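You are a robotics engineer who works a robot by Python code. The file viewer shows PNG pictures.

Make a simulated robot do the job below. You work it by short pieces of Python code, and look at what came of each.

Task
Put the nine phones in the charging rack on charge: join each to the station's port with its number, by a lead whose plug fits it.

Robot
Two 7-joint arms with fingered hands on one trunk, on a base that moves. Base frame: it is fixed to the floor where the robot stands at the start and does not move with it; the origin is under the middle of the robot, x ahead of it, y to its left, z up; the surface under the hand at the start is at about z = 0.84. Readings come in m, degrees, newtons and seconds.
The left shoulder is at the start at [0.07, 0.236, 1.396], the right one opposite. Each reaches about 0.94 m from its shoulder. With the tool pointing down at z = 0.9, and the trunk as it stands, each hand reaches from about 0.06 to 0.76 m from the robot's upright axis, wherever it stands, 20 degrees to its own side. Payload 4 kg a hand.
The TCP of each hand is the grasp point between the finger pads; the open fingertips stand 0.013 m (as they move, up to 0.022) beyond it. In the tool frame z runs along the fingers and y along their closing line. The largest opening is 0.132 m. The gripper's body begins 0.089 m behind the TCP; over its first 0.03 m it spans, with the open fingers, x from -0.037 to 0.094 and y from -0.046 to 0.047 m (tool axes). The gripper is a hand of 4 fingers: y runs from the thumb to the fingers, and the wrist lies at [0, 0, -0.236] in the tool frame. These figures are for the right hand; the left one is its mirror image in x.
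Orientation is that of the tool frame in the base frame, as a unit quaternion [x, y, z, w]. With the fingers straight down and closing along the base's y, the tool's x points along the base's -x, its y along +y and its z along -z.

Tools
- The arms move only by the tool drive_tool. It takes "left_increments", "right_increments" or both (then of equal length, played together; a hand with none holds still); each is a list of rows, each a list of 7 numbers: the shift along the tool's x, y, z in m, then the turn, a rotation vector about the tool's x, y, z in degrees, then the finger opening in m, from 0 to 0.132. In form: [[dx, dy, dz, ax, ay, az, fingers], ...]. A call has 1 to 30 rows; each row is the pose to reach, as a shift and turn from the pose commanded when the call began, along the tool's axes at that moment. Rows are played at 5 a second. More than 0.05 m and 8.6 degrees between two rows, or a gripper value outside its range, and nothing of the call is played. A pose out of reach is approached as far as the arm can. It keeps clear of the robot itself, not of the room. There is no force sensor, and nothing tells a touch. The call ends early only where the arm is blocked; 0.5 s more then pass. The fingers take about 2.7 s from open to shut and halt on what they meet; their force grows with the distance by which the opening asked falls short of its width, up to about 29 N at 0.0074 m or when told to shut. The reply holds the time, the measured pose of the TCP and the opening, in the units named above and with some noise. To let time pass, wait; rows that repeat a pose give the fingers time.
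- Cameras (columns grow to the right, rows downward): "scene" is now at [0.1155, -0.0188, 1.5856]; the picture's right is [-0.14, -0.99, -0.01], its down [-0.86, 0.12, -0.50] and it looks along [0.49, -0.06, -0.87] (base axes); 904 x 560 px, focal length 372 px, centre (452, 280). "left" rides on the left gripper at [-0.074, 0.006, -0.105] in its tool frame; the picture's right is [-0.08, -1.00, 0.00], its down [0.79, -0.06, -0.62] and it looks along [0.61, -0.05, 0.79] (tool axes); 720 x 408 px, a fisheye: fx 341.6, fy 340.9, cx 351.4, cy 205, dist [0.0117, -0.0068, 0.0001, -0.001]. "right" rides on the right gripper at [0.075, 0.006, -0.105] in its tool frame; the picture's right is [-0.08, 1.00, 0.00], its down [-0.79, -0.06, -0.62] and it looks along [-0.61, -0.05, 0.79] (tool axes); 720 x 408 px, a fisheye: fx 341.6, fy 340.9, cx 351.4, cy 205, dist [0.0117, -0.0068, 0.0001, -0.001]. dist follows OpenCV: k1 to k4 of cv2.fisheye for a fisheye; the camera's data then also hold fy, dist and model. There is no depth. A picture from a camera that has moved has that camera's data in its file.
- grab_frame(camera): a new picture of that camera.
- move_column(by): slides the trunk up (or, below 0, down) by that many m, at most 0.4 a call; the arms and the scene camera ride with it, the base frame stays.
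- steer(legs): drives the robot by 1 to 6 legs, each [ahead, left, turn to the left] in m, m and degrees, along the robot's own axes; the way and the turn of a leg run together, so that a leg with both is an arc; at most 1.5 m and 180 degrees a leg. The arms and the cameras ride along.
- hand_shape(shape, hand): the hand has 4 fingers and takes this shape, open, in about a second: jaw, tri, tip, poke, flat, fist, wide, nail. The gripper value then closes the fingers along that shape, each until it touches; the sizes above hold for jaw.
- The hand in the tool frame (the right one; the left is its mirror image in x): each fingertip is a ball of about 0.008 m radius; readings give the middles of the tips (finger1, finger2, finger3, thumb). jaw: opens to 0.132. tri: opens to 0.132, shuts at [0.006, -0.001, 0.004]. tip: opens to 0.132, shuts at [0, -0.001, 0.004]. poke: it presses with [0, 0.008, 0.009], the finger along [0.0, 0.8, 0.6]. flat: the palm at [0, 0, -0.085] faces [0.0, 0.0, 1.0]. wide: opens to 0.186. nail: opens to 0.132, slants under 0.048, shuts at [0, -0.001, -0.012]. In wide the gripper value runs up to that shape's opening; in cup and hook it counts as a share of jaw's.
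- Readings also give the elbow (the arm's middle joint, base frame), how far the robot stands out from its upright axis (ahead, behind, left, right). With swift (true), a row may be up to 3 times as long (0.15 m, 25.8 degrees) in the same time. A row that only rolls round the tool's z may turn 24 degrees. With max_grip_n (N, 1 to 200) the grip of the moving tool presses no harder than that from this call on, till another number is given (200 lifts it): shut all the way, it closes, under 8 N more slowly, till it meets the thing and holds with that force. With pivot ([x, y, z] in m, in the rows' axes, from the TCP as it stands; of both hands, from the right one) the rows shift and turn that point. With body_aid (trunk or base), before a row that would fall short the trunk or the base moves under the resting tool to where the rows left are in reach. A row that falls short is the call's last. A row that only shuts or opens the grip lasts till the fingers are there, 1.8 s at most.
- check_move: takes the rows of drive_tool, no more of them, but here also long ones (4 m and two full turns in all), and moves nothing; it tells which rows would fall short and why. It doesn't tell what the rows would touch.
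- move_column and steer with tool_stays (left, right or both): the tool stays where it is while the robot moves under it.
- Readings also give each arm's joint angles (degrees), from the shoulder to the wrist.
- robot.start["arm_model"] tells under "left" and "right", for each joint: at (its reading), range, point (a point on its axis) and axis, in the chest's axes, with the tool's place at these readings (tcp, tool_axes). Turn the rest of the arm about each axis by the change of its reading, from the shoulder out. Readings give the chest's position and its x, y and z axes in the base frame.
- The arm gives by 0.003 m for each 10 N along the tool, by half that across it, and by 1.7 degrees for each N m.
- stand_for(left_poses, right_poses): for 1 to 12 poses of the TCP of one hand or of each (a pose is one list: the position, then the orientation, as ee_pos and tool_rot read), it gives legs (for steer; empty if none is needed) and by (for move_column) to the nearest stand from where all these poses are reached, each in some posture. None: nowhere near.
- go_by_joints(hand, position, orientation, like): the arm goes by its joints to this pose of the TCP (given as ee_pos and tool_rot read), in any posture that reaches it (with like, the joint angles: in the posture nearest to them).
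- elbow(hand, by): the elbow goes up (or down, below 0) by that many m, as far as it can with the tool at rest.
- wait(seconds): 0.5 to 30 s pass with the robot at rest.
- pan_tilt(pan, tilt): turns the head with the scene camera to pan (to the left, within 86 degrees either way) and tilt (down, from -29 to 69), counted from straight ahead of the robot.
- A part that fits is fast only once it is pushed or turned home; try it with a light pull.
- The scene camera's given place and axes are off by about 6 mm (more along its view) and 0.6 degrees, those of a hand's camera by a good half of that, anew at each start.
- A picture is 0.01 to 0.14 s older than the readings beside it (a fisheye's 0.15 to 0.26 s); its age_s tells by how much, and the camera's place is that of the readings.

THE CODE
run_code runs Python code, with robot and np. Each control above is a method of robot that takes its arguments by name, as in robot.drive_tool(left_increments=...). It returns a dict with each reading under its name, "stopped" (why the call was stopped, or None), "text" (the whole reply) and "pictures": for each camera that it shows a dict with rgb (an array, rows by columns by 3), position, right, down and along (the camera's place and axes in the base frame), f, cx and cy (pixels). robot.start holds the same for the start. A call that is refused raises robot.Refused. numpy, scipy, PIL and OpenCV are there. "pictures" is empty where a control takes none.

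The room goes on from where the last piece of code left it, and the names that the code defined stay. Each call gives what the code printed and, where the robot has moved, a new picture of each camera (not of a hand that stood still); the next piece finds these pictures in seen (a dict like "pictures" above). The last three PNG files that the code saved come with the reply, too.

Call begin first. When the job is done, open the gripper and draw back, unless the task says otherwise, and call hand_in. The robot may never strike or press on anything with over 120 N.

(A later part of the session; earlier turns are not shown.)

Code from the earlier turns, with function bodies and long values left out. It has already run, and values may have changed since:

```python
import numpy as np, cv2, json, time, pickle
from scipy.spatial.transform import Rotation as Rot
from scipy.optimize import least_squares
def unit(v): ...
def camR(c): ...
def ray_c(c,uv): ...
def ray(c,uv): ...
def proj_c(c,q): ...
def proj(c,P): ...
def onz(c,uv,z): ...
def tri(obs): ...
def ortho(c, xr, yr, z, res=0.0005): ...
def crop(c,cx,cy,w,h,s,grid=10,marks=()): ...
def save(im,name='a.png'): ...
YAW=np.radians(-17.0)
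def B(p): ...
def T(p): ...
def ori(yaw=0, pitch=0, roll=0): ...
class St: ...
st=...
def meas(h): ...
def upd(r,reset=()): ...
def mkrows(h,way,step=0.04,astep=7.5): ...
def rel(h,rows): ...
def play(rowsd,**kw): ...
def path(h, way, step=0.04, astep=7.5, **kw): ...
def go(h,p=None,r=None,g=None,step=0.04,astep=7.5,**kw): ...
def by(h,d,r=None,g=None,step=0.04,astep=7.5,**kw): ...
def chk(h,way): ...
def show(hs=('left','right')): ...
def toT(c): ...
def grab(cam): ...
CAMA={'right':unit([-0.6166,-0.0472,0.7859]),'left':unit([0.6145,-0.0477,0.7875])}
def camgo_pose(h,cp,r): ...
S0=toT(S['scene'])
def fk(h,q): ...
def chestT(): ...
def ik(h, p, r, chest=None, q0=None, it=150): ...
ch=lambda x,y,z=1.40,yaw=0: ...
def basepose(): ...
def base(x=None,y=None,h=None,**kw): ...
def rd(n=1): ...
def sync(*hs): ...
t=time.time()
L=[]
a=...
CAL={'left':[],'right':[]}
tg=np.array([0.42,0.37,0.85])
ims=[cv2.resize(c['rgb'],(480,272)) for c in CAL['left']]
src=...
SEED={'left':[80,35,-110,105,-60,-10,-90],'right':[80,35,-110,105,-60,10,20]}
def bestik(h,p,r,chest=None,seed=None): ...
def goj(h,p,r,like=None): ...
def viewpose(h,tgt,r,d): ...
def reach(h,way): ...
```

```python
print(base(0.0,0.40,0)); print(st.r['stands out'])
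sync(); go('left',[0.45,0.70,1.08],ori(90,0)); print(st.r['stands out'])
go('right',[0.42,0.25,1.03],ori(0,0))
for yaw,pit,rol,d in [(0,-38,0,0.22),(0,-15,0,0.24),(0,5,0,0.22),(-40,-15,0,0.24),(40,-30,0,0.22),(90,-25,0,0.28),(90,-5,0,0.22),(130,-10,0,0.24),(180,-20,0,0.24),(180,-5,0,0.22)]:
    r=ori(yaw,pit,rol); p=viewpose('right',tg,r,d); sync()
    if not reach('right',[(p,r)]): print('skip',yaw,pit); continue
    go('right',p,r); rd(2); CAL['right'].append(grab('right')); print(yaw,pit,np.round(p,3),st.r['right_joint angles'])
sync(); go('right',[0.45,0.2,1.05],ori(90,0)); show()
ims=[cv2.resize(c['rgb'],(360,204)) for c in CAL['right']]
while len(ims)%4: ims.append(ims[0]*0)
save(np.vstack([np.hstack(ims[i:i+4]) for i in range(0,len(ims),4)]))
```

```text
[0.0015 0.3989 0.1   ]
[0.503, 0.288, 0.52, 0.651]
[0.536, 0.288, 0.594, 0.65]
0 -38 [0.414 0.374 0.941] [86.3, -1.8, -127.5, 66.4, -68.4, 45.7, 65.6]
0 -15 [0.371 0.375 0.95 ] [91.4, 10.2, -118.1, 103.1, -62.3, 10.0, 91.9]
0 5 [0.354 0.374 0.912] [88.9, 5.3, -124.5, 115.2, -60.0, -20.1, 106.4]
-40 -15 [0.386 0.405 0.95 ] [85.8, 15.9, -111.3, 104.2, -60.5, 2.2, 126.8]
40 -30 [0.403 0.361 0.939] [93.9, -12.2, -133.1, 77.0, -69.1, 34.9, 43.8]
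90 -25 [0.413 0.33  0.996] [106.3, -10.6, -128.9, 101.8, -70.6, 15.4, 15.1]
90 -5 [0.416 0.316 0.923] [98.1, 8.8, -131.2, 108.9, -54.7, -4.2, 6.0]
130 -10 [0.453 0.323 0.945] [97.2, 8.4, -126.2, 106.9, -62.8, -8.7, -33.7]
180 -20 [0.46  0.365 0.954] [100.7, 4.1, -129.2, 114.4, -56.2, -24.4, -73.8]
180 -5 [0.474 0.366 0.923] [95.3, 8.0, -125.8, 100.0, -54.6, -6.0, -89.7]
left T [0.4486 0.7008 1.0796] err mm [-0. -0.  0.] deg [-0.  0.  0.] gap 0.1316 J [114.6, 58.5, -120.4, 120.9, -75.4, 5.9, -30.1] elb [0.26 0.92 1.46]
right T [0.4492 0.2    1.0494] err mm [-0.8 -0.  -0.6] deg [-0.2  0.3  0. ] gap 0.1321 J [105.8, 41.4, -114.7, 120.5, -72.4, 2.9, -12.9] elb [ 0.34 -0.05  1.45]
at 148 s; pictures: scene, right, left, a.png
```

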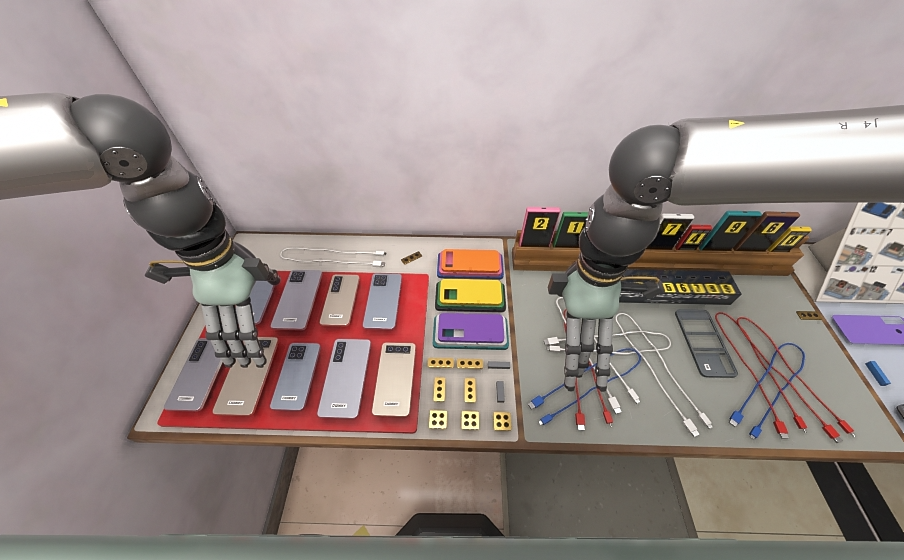

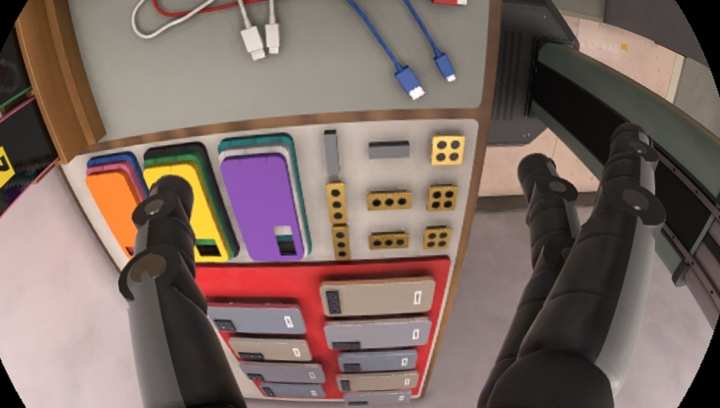

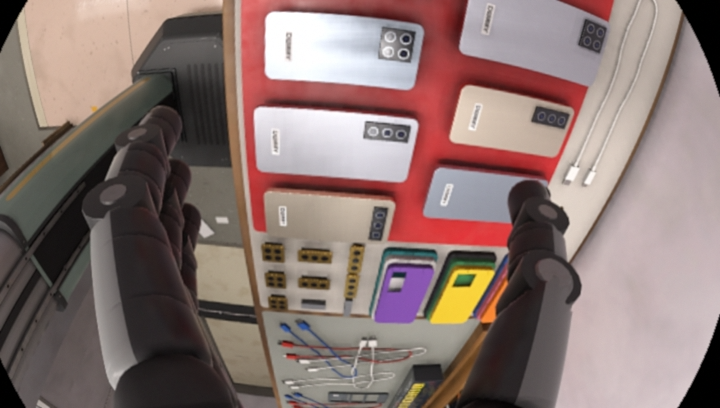

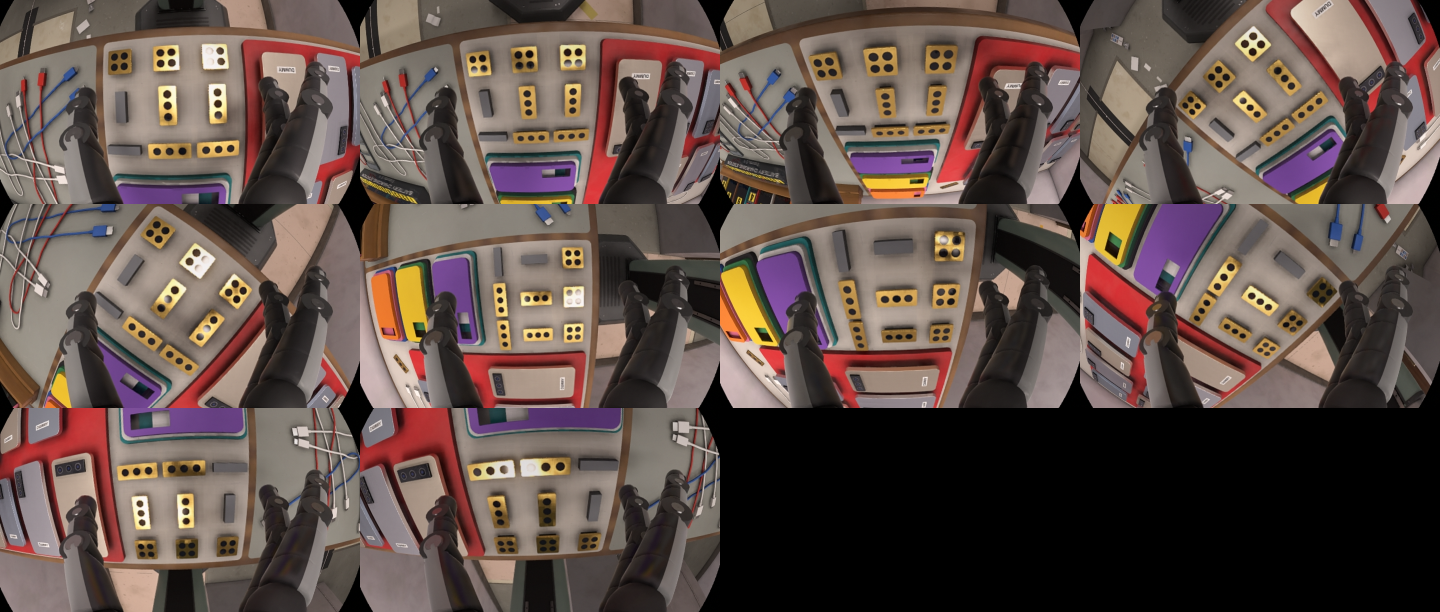

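```python
print(base(0.0,0.25,0))
pickle.dump(CAL,open('cal.pkl','wb'))
xr,yr,res=(0.33,0.53),(0.27,0.47),0.00025
def blobs(c,z=0.851):
    o=ortho(c,xr,yr,z,res).astype(np.float32); g=cv2.GaussianBlur(o[...,0],(0,0),1.0)
    R=17
    yy,xx=np.mgrid[-26:27,-26:27]; rr=np.hypot(xx,yy)
    tpl=1/(1+np.exp(-(rr-R)/1.5)).astype(np.float32); m=(rr<=23).astype(np.float32)
    s=cv2.matchTemplate(g,tpl.astype(np.float32),cv2.TM_CCOEFF_NORMED,mask=m); s=np.nan_to_num(s,posinf=0,neginf=0)
    mx=cv2.dilate(s,np.ones((21,21))); out=[]
    for i,j in zip(*np.where((s==mx)&(s>0.8))):
        if i<1 or j<1 or i>=s.shape[0]-1 or j>=s.shape[1]-1: continue
        di=0.5*(s[i-1,j]-s[i+1,j])/(s[i-1,j]-2*s[i,j]+s[i+1,j]); dj=0.5*(s[i,j-1]-s[i,j+1])/(s[i,j-1]-2*s[i,j]+s[i,j+1])
        P=np.array([xr[1]-(i+di+26)*res,yr[1]-(j+dj+26)*res,z]); out.append((P,proj(c,P),s[i,j]))
    return out,o
ims=[]
BL={h:[blobs(c) for c in CAL[h]] for h in CAL}
for h in BL: print(h,[len(b[0]) for b in BL[h]])
o=np.hstack([BL['left'][2][1],BL['right'][1][1]]).clip(0,255).astype(np.uint8)
for k,b in enumerate((BL['left'][2][0],BL['right'][1][0])):
    for P,uv,s in b: cv2.drawMarker(o,(int((yr[1]-P[1])/res)+800*k,int((xr[1]-P[0])/res)),(0,255,0),0,8)
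save(o)
```

```text
[-0.0011  0.256  -0.3   ]
left [23, 21, 24, 24, 23, 24, 23, 24, 24]
right [22, 22, 24, 24, 20, 21, 22, 25, 24, 23]
at 150 s; pictures: scene, right, left, a.png
```

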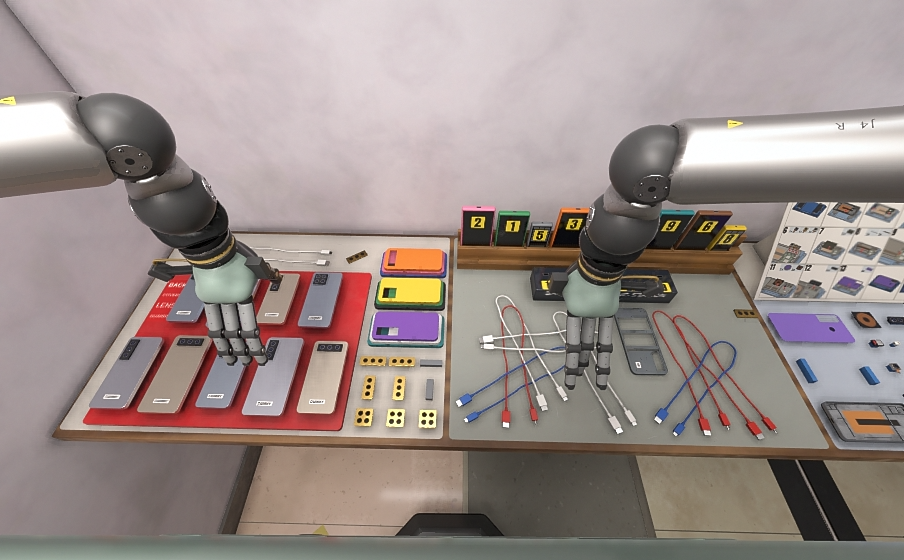

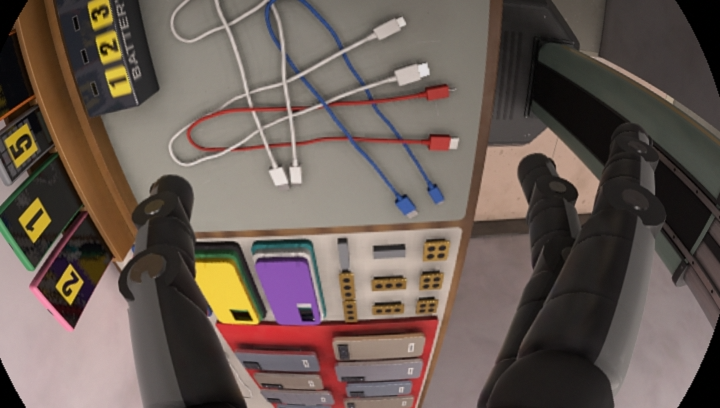

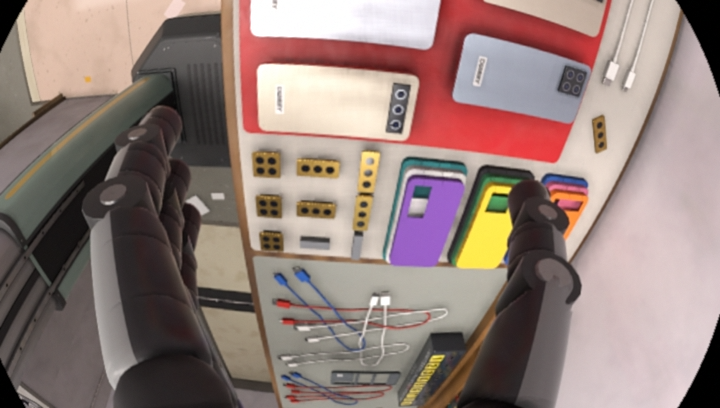

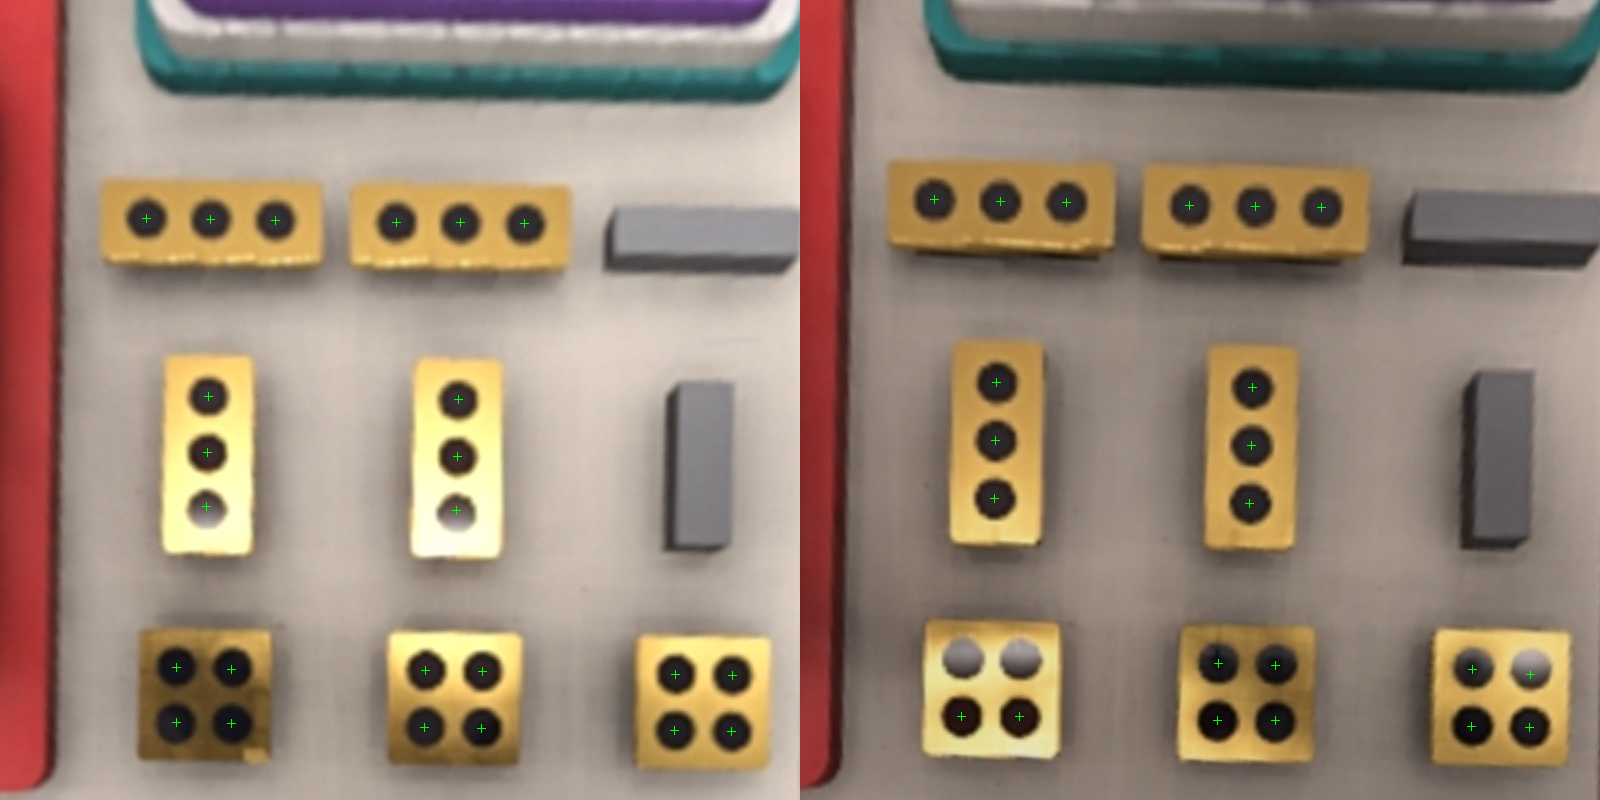

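```python
ref=np.array([b[0] for b in BL['left'][2][0]])
obs=[]
for h in BL:
    for k,(bl,_) in enumerate(BL[h]):
        P=np.array([b[0] for b in bl]); best=None
        for dx in np.arange(-0.014,0.0141,0.002):
            for dy in np.arange(-0.014,0.0141,0.002):
                D=np.linalg.norm(P[:,None]+[dx,dy,0]-ref[None],axis=2); sc=np.minimum(D.min(1),0.005).sum()
                if best is None or sc<best[0]: best=(sc,D)
        D=best[1]
        for i,b in enumerate(bl):
            if D[i].min()<0.005 and b[2]>0.9: obs.append((h,k,D[i].argmin(),b[1]))
def corr(c,x):
    c=dict(c); R=camR(c); c['position']=np.asarray(c['position'])+R@x[:3]
    R=R@Rot.from_rotvec(x[3:6]).as_matrix(); c['right'],c['down'],c['along']=R.T
    if len(x)>6: c['f']=c['f']*(1+x[6]); c['fy']=c['fy']*(1+x[6])
    return c
from collections import defaultdict
G=defaultdict(list)
for h,k,i,uv in obs: G[h,k].append((i,uv))
def resid(x,nf,det=False):
    X={'left':x[:6+nf],'right':x[7:13+nf]}; off=x[14:18]; P=x[18:].reshape(-1,3); out=[]
    for (h,k),l in G.items():
        Q=P[[i for i,_ in l]]
        if h=='right': Q=Rot.from_euler('z',off[3]).apply(Q-ref.mean(0))+ref.mean(0)+off[:3]
        e=proj(corr(CAL[h][k],X[h]),Q)-np.array([u for _,u in l]); out.append(e.ravel())
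        if det: print(h,k,np.round(e.mean(0),2),np.round(e.std(0),2))
    return np.concatenate(out+[x[[6,13]]*1e-3])
for nf in (1,0):
    s=least_squares(resid,np.r_[np.zeros(18),ref.ravel()],args=(nf,),loss='soft_l1',f_scale=0.3,x_scale=1e-3)
    print(nf,np.sqrt(np.mean(s.fun**2)),s.x[:7],s.x[7:14],s.x[14:18],s.x[18:].reshape(-1,3)[:,2])
resid(s.x,0,True); XC={'left':s.x[:6],'right':s.x[7:13]}
for h in CAL:
    M=[np.r_[c['tool'][h][1].inv().apply(c['position']-c['tool'][h][0]),(c['tool'][h][1].inv()*Rot.from_matrix(camR(c))).as_rotvec()] for c in CAL[h]]
    print(h,np.mean(M,0),np.std(M,0))
```

```text
1 0.8741454628396873 [ 0.0007 -0.0031  0.0008 -0.0018 -0.0015  0.03   -0.0252] [-0.002   0.0013  0.0046  0.0055  0.0076 -0.0195 -0.031 ] [-0.0009 -0.001   0.0009  0.0467] [0.8515 0.8512 0.8514 0.8515 0.8513 0.8515 0.8516 0.8514 0.8514 0.8512 0.8514 0.8508 0.8518 0.8516 0.8508 0.8508 0.8509 0.851  0.8518 0.8516 0.8512 0.8511
 0.8508 0.851 ]
0 0.8859771047299362 [ 0.0007 -0.0034 -0.0006 -0.003  -0.0015  0.0322 -0.    ] [-0.0021  0.0004  0.0018  0.0022  0.0079 -0.02    0.    ] [-0.0009 -0.0011  0.0006  0.0495] [0.8513 0.8511 0.8512 0.8514 0.8511 0.8513 0.8514 0.8514 0.8512 0.8512 0.8512 0.8507 0.8515 0.8514 0.8506 0.8506 0.8507 0.8508 0.8514 0.8513 0.8509 0.8508
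 0.8506 0.8507]
left 0 [0.67 0.2 ] [0.25 0.23]
left 1 [-0.13  0.1 ] [0.26 0.23]
left 2 [-2.43 -1.31] [0.32 0.52]
left 3 [-0.04 -0.07] [0.19 0.39]
left 4 [-0.    0.37] [0.17 0.29]
left 5 [ 1.25 -0.45] [0.48 0.33]
left 6 [-0.05  0.54] [0.33 0.47]
left 7 [-0.85 -0.83] [0.19 0.33]
left 8 [0.19 1.54] [0.21 0.43]
right 0 [-2.17 -0.72] [0.04 0.16]
right 1 [0.1  0.66] [0.19 0.17]
right 2 [ 0.09 -0.16] [0.08 0.28]
right 3 [0.07 0.2 ] [0.2  0.26]
right 4 [ 0.32 -1.33] [0.1 0.3]
right 5 [ 0.16 -0.28] [0.22 0.16]
right 6 [ 0.55 -1.99] [0.36 0.45]
right 7 [-1.52 -0.  ] [0.2  0.15]
right 8 [-0.11  0.25] [0.24 0.29]
right 9 [-0.17  0.13] [0.14 0.15]
left [-0.0746  0.0058 -0.1054 -0.5054  0.5461 -1.5807] [0.0009 0.0009 0.0006 0.0011 0.0009 0.0018]
right [ 0.0743  0.006  -0.1046 -0.5057 -0.546   1.5811] [0.0009 0.0008 0.001  0.0014 0.0009 0.0011]
at 150 s; pictures: none, as the robot has not moved
```

```python
MT={}
for h in CAL:
    M=np.array([np.r_[c['tool'][h][1].inv().apply(c['position']-c['tool'][h][0]),(c['tool'][h][1].inv()*Rot.from_matrix(camR(c))).as_rotvec()] for c in CAL[h]])
    MT[h]=M.mean(0); print(h); print((M-MT[h])*1000)
def fromtool(c,h,w=1.0):
    c=dict(c); p,r=c['tool'][h]
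    c['position']=w*(p+r.apply(MT[h][:3]))+(1-w)*c['position']
    Rm=Rot.concatenate([r*Rot.from_rotvec(MT[h][3:]),Rot.from_matrix(camR(c))]).mean([w,1-w]).as_matrix()
    c['right'],c['down'],c['along']=Rm.T; return c
CAL0=CAL
for w in (1.0,0.5,0.0):
    CAL={h:[fromtool(c,h,w) for c in CAL0[h]] for h in CAL0}
    s=least_squares(resid,np.r_[np.zeros(18),ref.ravel()],args=(0,),x_scale=1e-3)
    print(w,np.sqrt(np.mean(s.fun**2)),s.x[:6],s.x[7:13],s.x[14:18],s.x[18:].reshape(-1,3)[:,2].mean())
    if w==1: resid(s.x,0,True)
CAL=CAL0
```

```text
left
[[ 0.9678  0.4885 -0.9209 -0.3956 -0.7108 -2.1613]
 [ 0.1188 -1.4804  0.8653  2.2566 -0.3557  0.0532]
 [ 0.6587 -0.7587 -0.1752  0.2925 -0.9439 -0.8959]
 [ 1.2894  0.0229 -0.0779  0.6739  0.4059 -3.2336]
 [-0.7261  1.6313  0.7234 -0.6606  2.136   1.1506]
 [ 0.1491  0.4107 -0.0935 -1.1393 -0.0619  0.3943]
 [-1.5823 -0.3939 -0.8169 -0.534  -0.1848  2.8472]
 [ 0.1101 -0.816  -0.3685 -1.4925 -0.4912  0.4585]
 [-0.9854  0.8956  0.8642  0.999   0.2064  1.3868]]
right
[[-0.8365  0.5139  1.6993 -0.6357 -0.233   2.2038]
 [ 0.8577 -0.3172 -0.4229  0.6477 -1.9457 -0.6339]
 [ 0.7723 -1.6359 -0.6485  1.3196  0.1088 -1.7511]
 [ 1.1464 -0.3996  1.68    2.0512  0.0786 -0.2211]
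 [-0.021   0.5893 -0.9553 -2.1034 -1.2744 -0.9712]
 [-0.3054 -0.1925 -0.3361  1.3289  0.7024 -0.29  ]
 [-1.8893  0.3543  0.1853  0.1862  0.2804 -0.7049]
 [ 0.5524  1.4013 -0.7349  0.7749 -0.0064  0.046 ]
 [-0.2558 -0.6066 -1.2894 -2.1214  0.7849  0.6967]
 [-0.021   0.293   0.8224 -1.448   1.5045  1.6257]]
1.0 0.9114364979276739 [ 0.0021 -0.0015 -0.0073  0.0036 -0.0074  0.026 ] [-0.0009  0.0004 -0.0054 -0.0001  0.0007  0.0038] [-0.0002 -0.0005  0.0018  0.0194] 0.85188373558783
left 0 [-0.07  1.54] [0.29 0.24]
left 1 [ 2.07 -0.77] [0.08 0.47]
left 2 [-1.32 -1.34] [0.37 0.45]
left 3 [0.44 0.72] [0.58 0.47]
left 4 [-1.    0.07] [0.38 0.61]
left 5 [0.8  0.41] [0.25 0.28]
left 6 [ 0.23 -0.35] [0.28 0.19]
left 7 [0.13 0.15] [0.29 0.18]
left 8 [-0.8  -0.54] [0.37 0.32]
right 0 [-1.   -1.37] [0.38 0.01]
right 1 [-0.    1.47] [0.19 0.26]
right 2 [-1.59  0.52] [0.13 0.13]
right 3 [ 0.45 -1.88] [0.19 0.23]
right 4 [1.26 0.8 ] [0.06 0.13]
right 5 [-0.11 -0.24] [0.45 0.28]
right 6 [0.49 0.17] [0.29 0.19]
right 7 [-0.14  0.03] [0.29 0.25]
right 8 [-0.15  1.08] [0.23 0.27]
right 9 [ 0.5  -0.84] [0.31 0.26]
0.5 0.706526857122489 [ 0.0013 -0.0023 -0.0027  0.0009 -0.0046  0.0277] [-0.0015 -0.0003 -0.0005 -0.002   0.0041 -0.0061] [-0.0005 -0.0006  0.0014  0.0306] 0.8514707011316319
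0.0 0.839691641523023 [ 0.0007 -0.0031 -0.0034 -0.0019 -0.0022  0.0288] [-0.0022 -0.001  -0.001  -0.0039  0.0077 -0.0176] [-0.0008 -0.0007  0.001   0.0429] 0.8511680188294578
at 150 s; pictures: none, as the robot has not moved
```

```python
CALm={h:[fromtool(c,h,0.5) for c in CAL0[h]] for h in CAL0}
keys=list(G.keys()); nv=len(keys)
def resid2(x,det=False):
    X={'left':x[:7],'right':x[7:14]}; off=x[14:18]; PV=x[18:18+6*nv].reshape(nv,6); P=x[18+6*nv:].reshape(-1,3); out=[]
    for j,(h,k) in enumerate(keys):
        l=G[h,k]; Q=P[[i for i,_ in l]]
        if h=='right': Q=Rot.from_euler('z',off[3]).apply(Q-ref.mean(0))+ref.mean(0)+off[:3]
        e=proj(corr(CALm[h][k],X[h]+np.r_[PV[j],0]),Q)-np.array([u for _,u in l]); out.append(e.ravel()/0.12)
        if det: print(h,k,np.round(e.std(0),2),np.round(PV[j]*1000,1))
    sp=np.array([.003,.003,.004,.005,.005,.005,SF])
    return np.concatenate(out+[(PV/np.array([.0005]*3+[.001]*3)).ravel(),X['left']/sp,X['right']/sp,off/np.array([.001,.001,.0005,.002])])
for SF in (0.02,1e-5):
    s=least_squares(resid2,np.r_[np.zeros(18+6*nv),ref.ravel()],x_scale=1e-3,loss='soft_l1',f_scale=2)
    sd=np.sqrt(np.diag(np.linalg.inv(s.jac.T@s.jac)))
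    print(s.cost,s.x[:7]*1000,s.x[7:14]*1000,s.x[14:18]*1000,s.x[18+6*nv:].reshape(-1,3)[:,2].mean()); print(sd[:14]*1000)
_=resid2(s.x,True)
XC={'left':s.x[:6],'right':s.x[7:13]}
```

```text
424.3148138229632 [-0.5265 -2.7031  0.0056 -1.4918  2.9323  6.2529  4.1431] [-0.0375 -0.3856  1.9825 -0.8832 -2.2628  0.2697  8.2503] [-0.0914 -0.0227  0.1473  1.0438] 0.8519221285893415
[0.281  0.3345 1.463  0.6589 0.8883 1.7649 2.5122 0.3226 0.3711 1.4627 0.8458 1.191  1.9478 3.3435]
428.1395465665613 [-0.5352 -2.5914 -0.1932 -0.9832  3.0093  5.9222  0.0001] [-0.0849 -0.2182  2.8597 -0.1683 -2.1578 -0.0009  0.0001] [-0.091  -0.0362  0.1523  0.9837] 0.8519404760851343
[0.2813 0.3315 1.4269 0.5875 0.8853 1.7552 0.01   0.3203 0.3632 1.3444 0.789  1.1918 1.9432 0.01  ]
left 0 [0.22 0.18] [ 0.4  0.5 -0.  -0.4 -0.1 -0.1]
left 1 [0.13 0.21] [ 0.5 -0.1 -0.4 -0.2  1.2  1.2]
left 2 [0.14 0.35] [-1.2 -1.1 -0.   0.6 -1.  -0.2]
left 3 [0.17 0.36] [-0.1  0.1  0.6 -1.5  0.8 -1.2]
left 4 [0.16 0.15] [-0.3  0.1 -0.4  0.2 -1.3 -0.5]
left 5 [0.06 0.05] [ 0.5  0.1 -0.2  0.4  0.5 -0.4]
left 6 [0.15 0.1 ] [-0.   0.5  0.5  1.8 -0.2  0.7]
left 7 [0.09 0.06] [-0.1 -0.3  0.3 -0.2 -0.1  0.6]
left 8 [0.1  0.27] [-0.  -0.  -0.3 -0.5  0.2  0.1]
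right 0 [0.2  0.05] [-0.8 -0.2  0.1  0.1 -0.5  1.1]
right 1 [0.09 0.17] [ 0.4  1.1  0.5  0.1 -0.5 -0.6]
right 2 [0.03 0.05] [-0.4  0.2 -0.1  0.1 -0.3  0.1]
right 3 [0.12 0.14] [ 0.2 -0.6  0.3 -0.4  1.6 -0.4]
right 4 [0.04 0.16] [ 0.5  0.  -0.6 -0.2  0.2 -0.5]
right 5 [0.15 0.12] [0.2 0.2 0.  0.8 0.2 1.2]
right 6 [0.11 0.07] [ 0.3 -0.6 -0.5 -0.2 -0.3  0. ]
right 7 [0.13 0.1 ] [-0.5 -0.   0.2 -0.3 -0.8  0. ]
right 8 [0.12 0.18] [-0.1  0.4  0.1 -0.3  0.4 -0. ]
right 9 [0.11 0.07] [-0.  -0.3 -0.   0.5  0.3 -0.6]
at 150 s; pictures: none, as the robot has not moved
```

```python
src = r'''
MT=%r
XC=%r
MT={k:np.array(v) for k,v in MT.items()}; XC={k:np.array(v) for k,v in XC.items()}
def corr(c,x):
    c=dict(c); R=camR(c); c['position']=np.asarray(c['position'])+R@x[:3]
    R=R@Rot.from_rotvec(x[3:6]).as_matrix(); c['right'],c['down'],c['along']=R.T
    return c
def setcam(c,p,R):
    c=dict(c); c['position']=np.asarray(p,float); c['right'],c['down'],c['along']=np.asarray(R).T; return c
def mount(h):
    R=Rot.from_rotvec(MT[h][3:]); return MT[h][:3]+R.apply(XC[h][:3]), R*Rot.from_rotvec(XC[h][3:])
def fix(c,h):
    p,r=c['tool'][h]; rc=Rot.from_matrix(camR(c))*Rot.from_rotvec(MT[h][3:]).inv()
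    r2=Rot.concatenate([r,rc]).mean(); p2=0.5*(p+c['position']-rc.apply(MT[h][:3]))
    mp,mr=mount(h); c=setcam(c,p2+r2.apply(mp),(r2*mr).as_matrix()); c['tp']=p2; c['tr']=r2
    c['cmd']=(T(st.cmd[h][0]),RT.inv()*st.cmd[h][1])
    return c
def grab(cam,n=1):
    L=[robot.grab_frame(camera=cam)['pictures'][cam] for i in range(n)]
    c=toT(L[-1]); c['name']=cam
    if n>1: c['rgb']=np.mean([l['rgb'] for l in L],0).round().astype(np.uint8)
    c['tool']={h:(T(meas(h)[0]),RT.inv()*meas(h)[1]) for h in ('left','right')}
    c['tips']={h:np.array(st.r[h+'_fingertips']) for h in ('left','right')}
    return c if cam=='scene' else fix(c,cam)
def incam(c):
    mp,mr=mount(c['name']); return setcam(c,mp,mr.as_matrix())
def look(cam,n=1):
    rd(1); return grab(cam,n)
''' % ({k:v.tolist() for k,v in MT.items()},{k:v.tolist() for k,v in XC.items()})
open('lib6.py','w').write(src); exec(src)
print('poster',onz(S0,(703,269),0.84))
sync(); go('right',[0.40,0.0,1.08],ori(60,0)); 
go('left',[0.5,0.42,1.10],ori(0,25))
print(base(0.08,0.02,0)); sync()
r=ori(0,38); go('left',camgo_pose('left',[0.755,0.17,1.185],r),r); show()
SV=[look('left')]
for y in (-0.06,-0.14,-0.22,-0.30,-0.38,-0.46,-0.54):
    base(0.08,y,0); SV.append(look('left')); print(SV[-1]['position'])
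pickle.dump(SV,open('sv.pkl','wb'))
save(np.vstack([c['rgb'][110:300] for c in SV]))
```

```text
poster [ 0.6558 -0.4883  0.84  ]
[0.0828 0.014  0.    ]
left T [0.7628 0.1658 1.0539] err mm [ 1.4  1.8 -2.8] deg [0.1 0.  0. ] gap 0.1316 J [102.5, 30.0, -122.1, 99.0, -47.6, -28.3, -115.1] elb [0.46 0.4  1.44]
right T [ 0.4811 -0.2472  1.0787] err mm [ 0.6 -1.8 -2.1] deg [ 0.1  0.1 -0.1] gap 0.1321 J [113.9, 54.2, -117.8, 130.9, -75.1, 5.0, 14.0] elb [ 0.36 -0.49  1.47]
[0.7555 0.0988 1.1836]
[0.7607 0.0167 1.1844]
[ 0.7609 -0.0665  1.1834]
[ 0.757  -0.1426  1.1849]
[ 0.7595 -0.2272  1.1839]
[ 0.7606 -0.3124  1.186 ]
[ 0.7599 -0.391   1.1852]
at 175 s; pictures: scene, right, left, a.png
```

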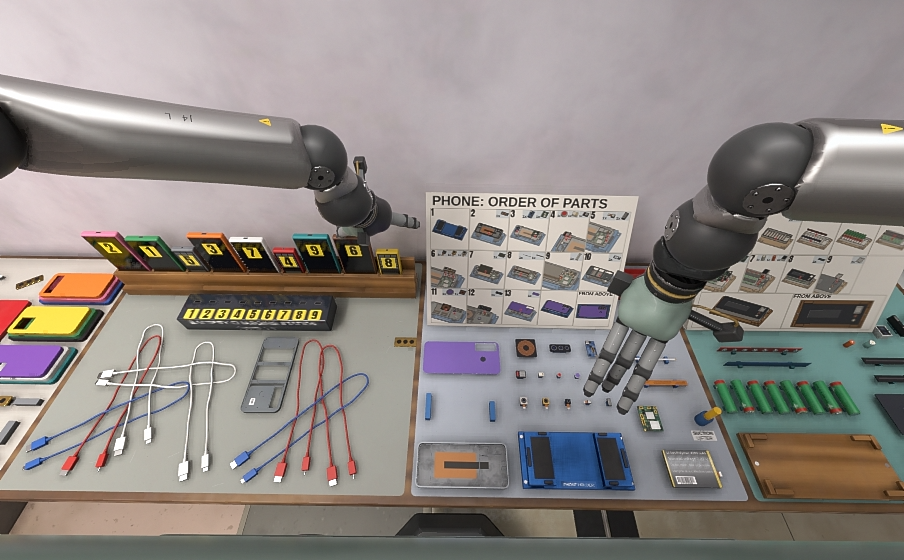

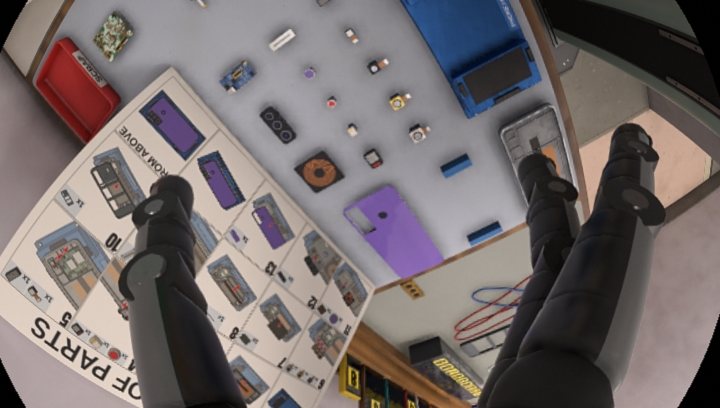

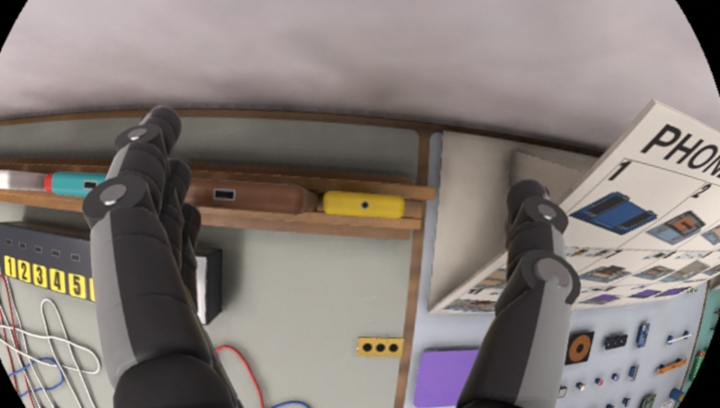

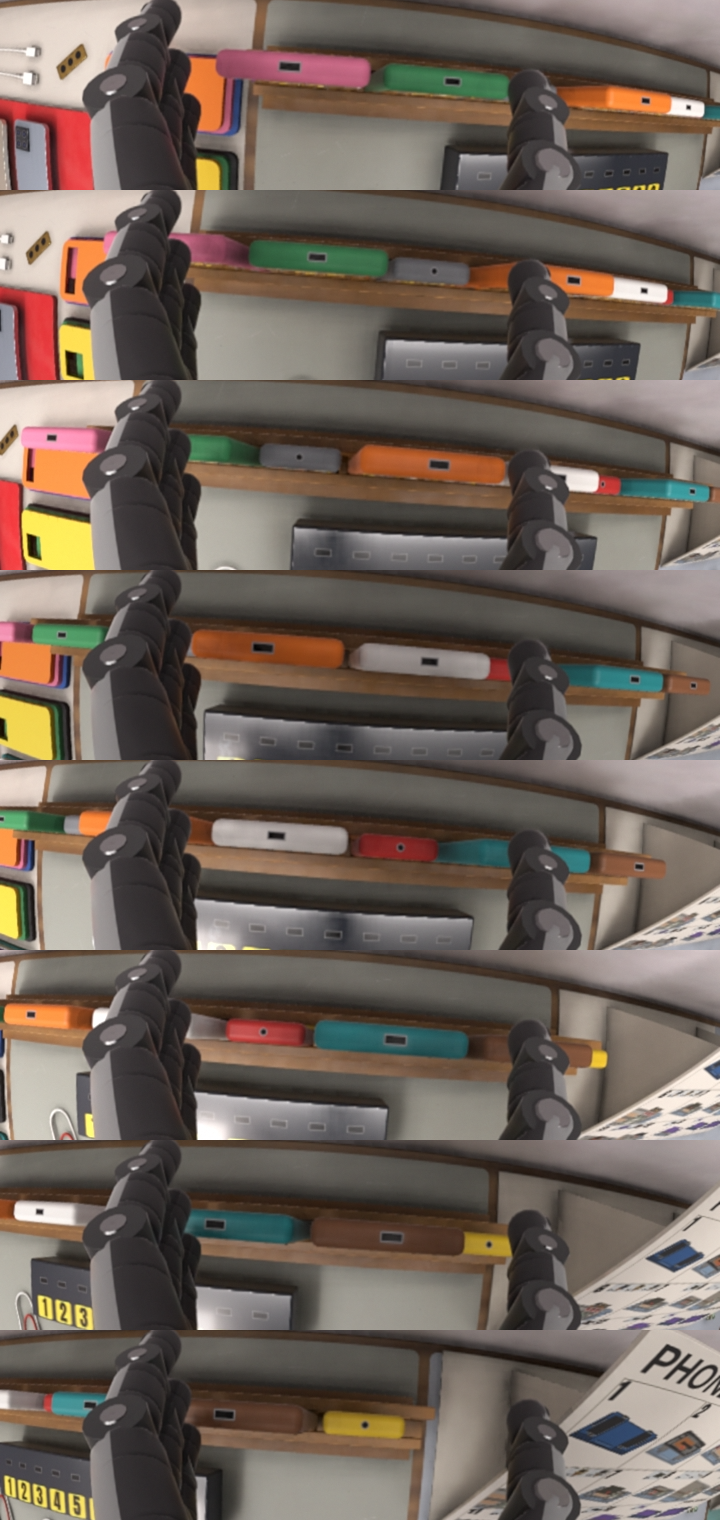

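```python
sync(); by('left',[-0.05,0.02,0.04]); by('left',[-0.2,0.05,0.0],ori(0,20))
print(base(0.05,-0.15,0))
def dark(c,uv,rx=10,ry=5,it=4):
    g=c['rgb'].astype(float).max(2); u,v=uv
    for _ in range(it):
        x0,y0=int(round(u)),int(round(v)); W=g[y0-ry:y0+ry+1,x0-rx:x0+rx+1]
        w=np.clip((np.median(W)*0.5+W.min()*0.5)-W,0,None); yy,xx=np.mgrid[y0-ry:y0+ry+1,x0-rx:x0+rx+1]
        u,v=(w*xx).sum()/w.sum(),(w*yy).sum()/w.sum()
    return np.array([u,v])
O={2:[(0,290,177),(2,51,167)],1:[(0,452,191),(1,317,177),(3,62,175)],5:[(1,434,191),(2,299,187)],3:[(1,573,200),(2,439,194),(3,263,188)],7:[(1,646,210),(3,430,201),(4,276,185),(6,39,181)],4:[(4,401,197),(5,263,192)],9:[(3,636,220),(5,395,200),(6,215,194),(7,91,184)],6:[(4,639,217),(6,391,207),(7,224,194)],8:[(6,489,214),(7,365,205)]}
PH={}; ims=[]
for n,l in O.items():
    P,e=tri([(SV[k],dark(SV[k],(u,v),12 if n not in (4,5,8) else 6,6)) for k,u,v in l]); PH[n]=P; print(n,P,e)
    k=min(l,key=lambda t:abs(t[1]-351))[0]
    o=ortho(SV[k],(P[0]-0.008,P[0]+0.008),(P[1]-0.012,P[1]+0.012),P[2],0.00005)[:320,:480].copy(); cv2.putText(o,str(n),(5,30),0,1,(0,255,0),2); ims.append(o)
save(np.vstack([np.hstack(ims[i:i+3]) for i in (0,3,6)]))
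```

```text
[ 0.0469 -0.1494 -0.6   ]
2 [0.7721 0.193  1.0234] [[0.2, -2.8], [-0.1, 2.2]]
1 [0.7692 0.1096 1.0123] [[1.3, -0.3], [-1.8, -1.0], [0.5, 1.0]]
5 [0.7686 0.0388 0.9799] [[0.1, -1.9], [-0.0, 1.9]]
3 [ 0.7667 -0.0319  1.027 ] [[0.9, -1.9], [-1.6, 2.6], [0.8, -0.3]]
7 [ 0.7646 -0.1129  1.016 ] [[0.7, -1.2], [-1.4, 0.1], [0.5, -0.1], [0.2, 1.2]]
4 [ 0.7639 -0.1826  0.9776] [[0.1, -1.2], [-0.1, 1.3]]
9 [ 0.7627 -0.2537  1.0271] [[0.8, -1.7], [-1.4, 0.7], [0.3, -0.9], [0.4, 2.2]]
6 [ 0.7607 -0.3379  1.0263] [[0.5, -1.6], [-1.2, -0.5], [0.7, 2.6]]
8 [ 0.7597 -0.4082  0.9867] [[0.1, -1.1], [-0.1, 1.2]]
at 181 s; pictures: scene, right, left, a.png
```

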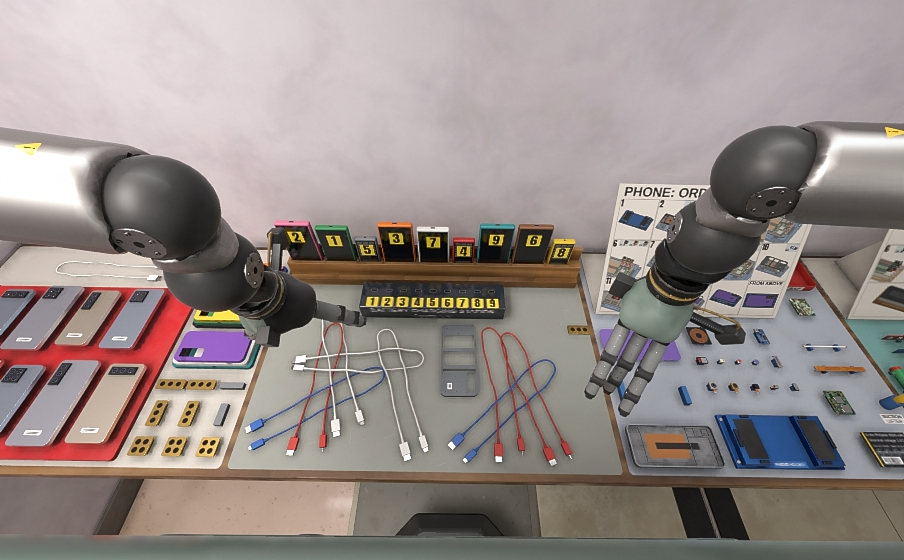

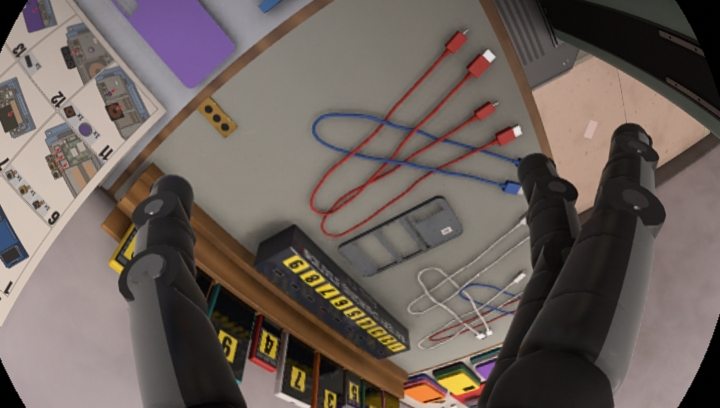

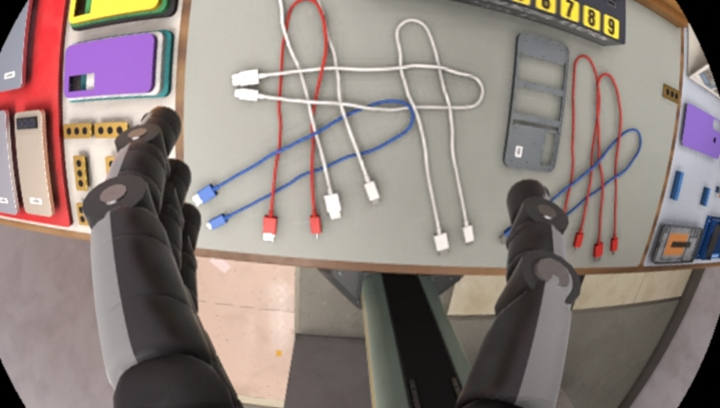

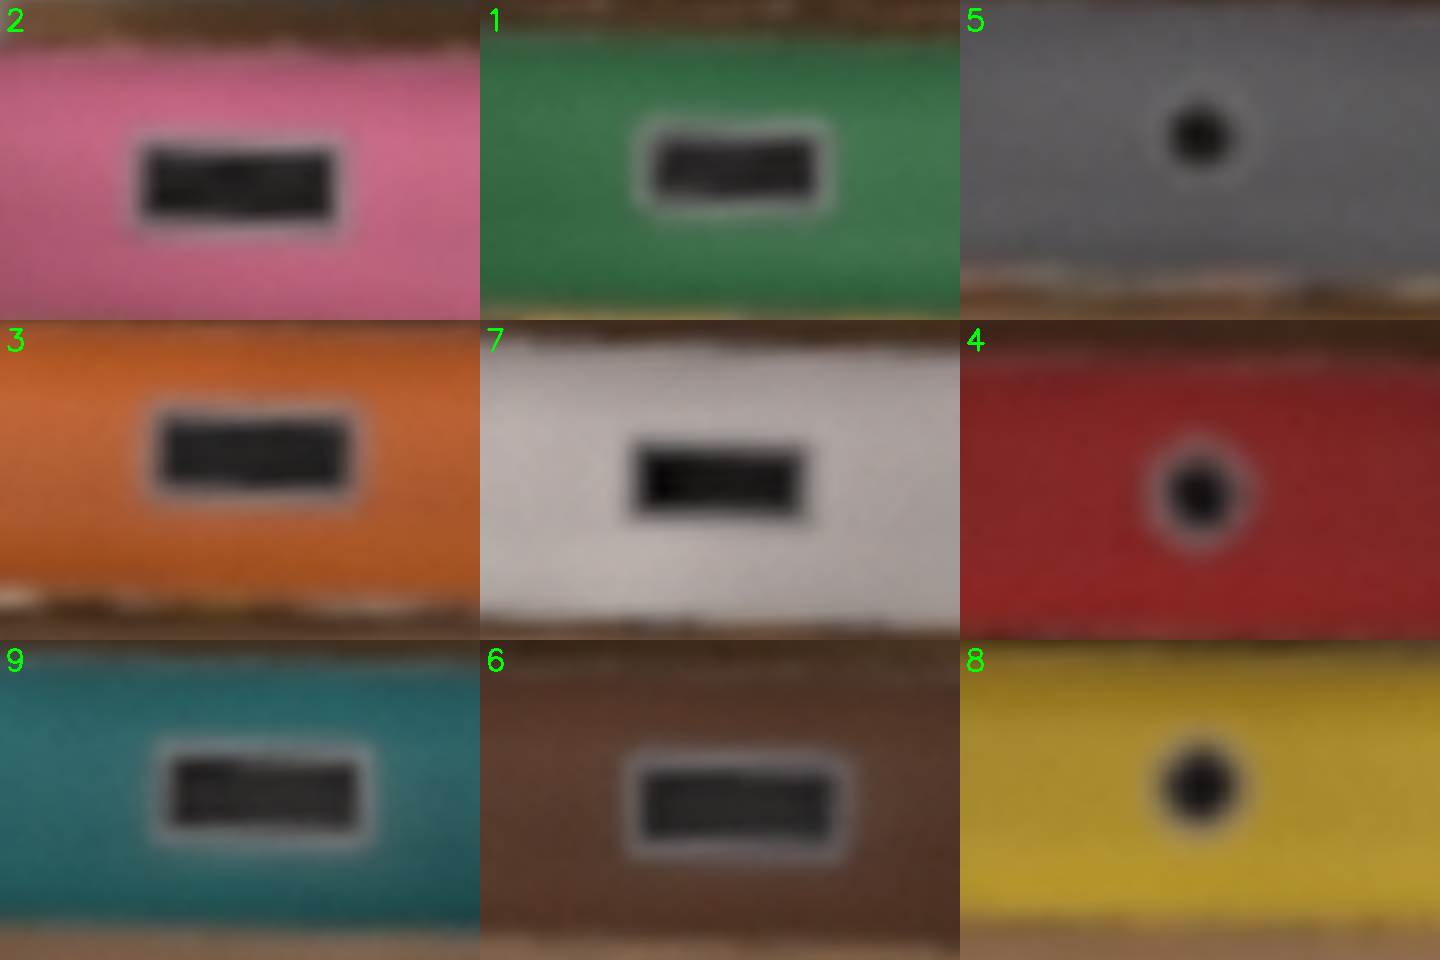

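```python
sync(); go('right',[0.42,-0.45,1.08],ori(60,0))
print(base(0.08,-0.25,0)); sync()
SS=[]
for y,x,z,pit in ((0.0,0.64,1.10,45),(-0.10,0.64,1.10,45),(-0.2,0.64,1.10,45),(-0.2,0.57,1.10,55),(-0.1,0.57,1.10,55),(0.0,0.57,1.10,55)):
    r=ori(0,pit); p=camgo_pose('left',[x,y,z],r)
    if not SS: go('left',[0.55,0.0,1.05],r)
    sync()
    if not reach('left',[(p,r)]): print('skip',p); continue
    go('left',p,r); SS.append(look('left')); print(p,st.r['left_joint angles'])
save(np.vstack([c['rgb'][80:250] for c in SS]))
```

```text
[ 0.0829 -0.2509 -0.5   ]
[ 0.6619 -0.006   0.9734] [64.7, 60.4, -98.4, 117.6, -21.5, -54.3, -157.3]
[ 0.6619 -0.106   0.9734] [61.4, 44.8, -91.3, 114.5, -37.7, -65.1, -143.6]
[ 0.6619 -0.206   0.9734] [54.1, 28.0, -80.1, 106.1, -55.0, -73.4, -134.7]
[ 0.6136 -0.206   0.9792] [64.4, 27.5, -104.2, 115.3, -39.4, -86.2, -127.8]
[ 0.6136 -0.106   0.9792] [91.7, 28.6, -139.2, 123.1, -26.8, -76.9, -111.6]
skip [ 0.6136 -0.006   0.9792]
at 196 s; pictures: scene, right, left, a.png
```

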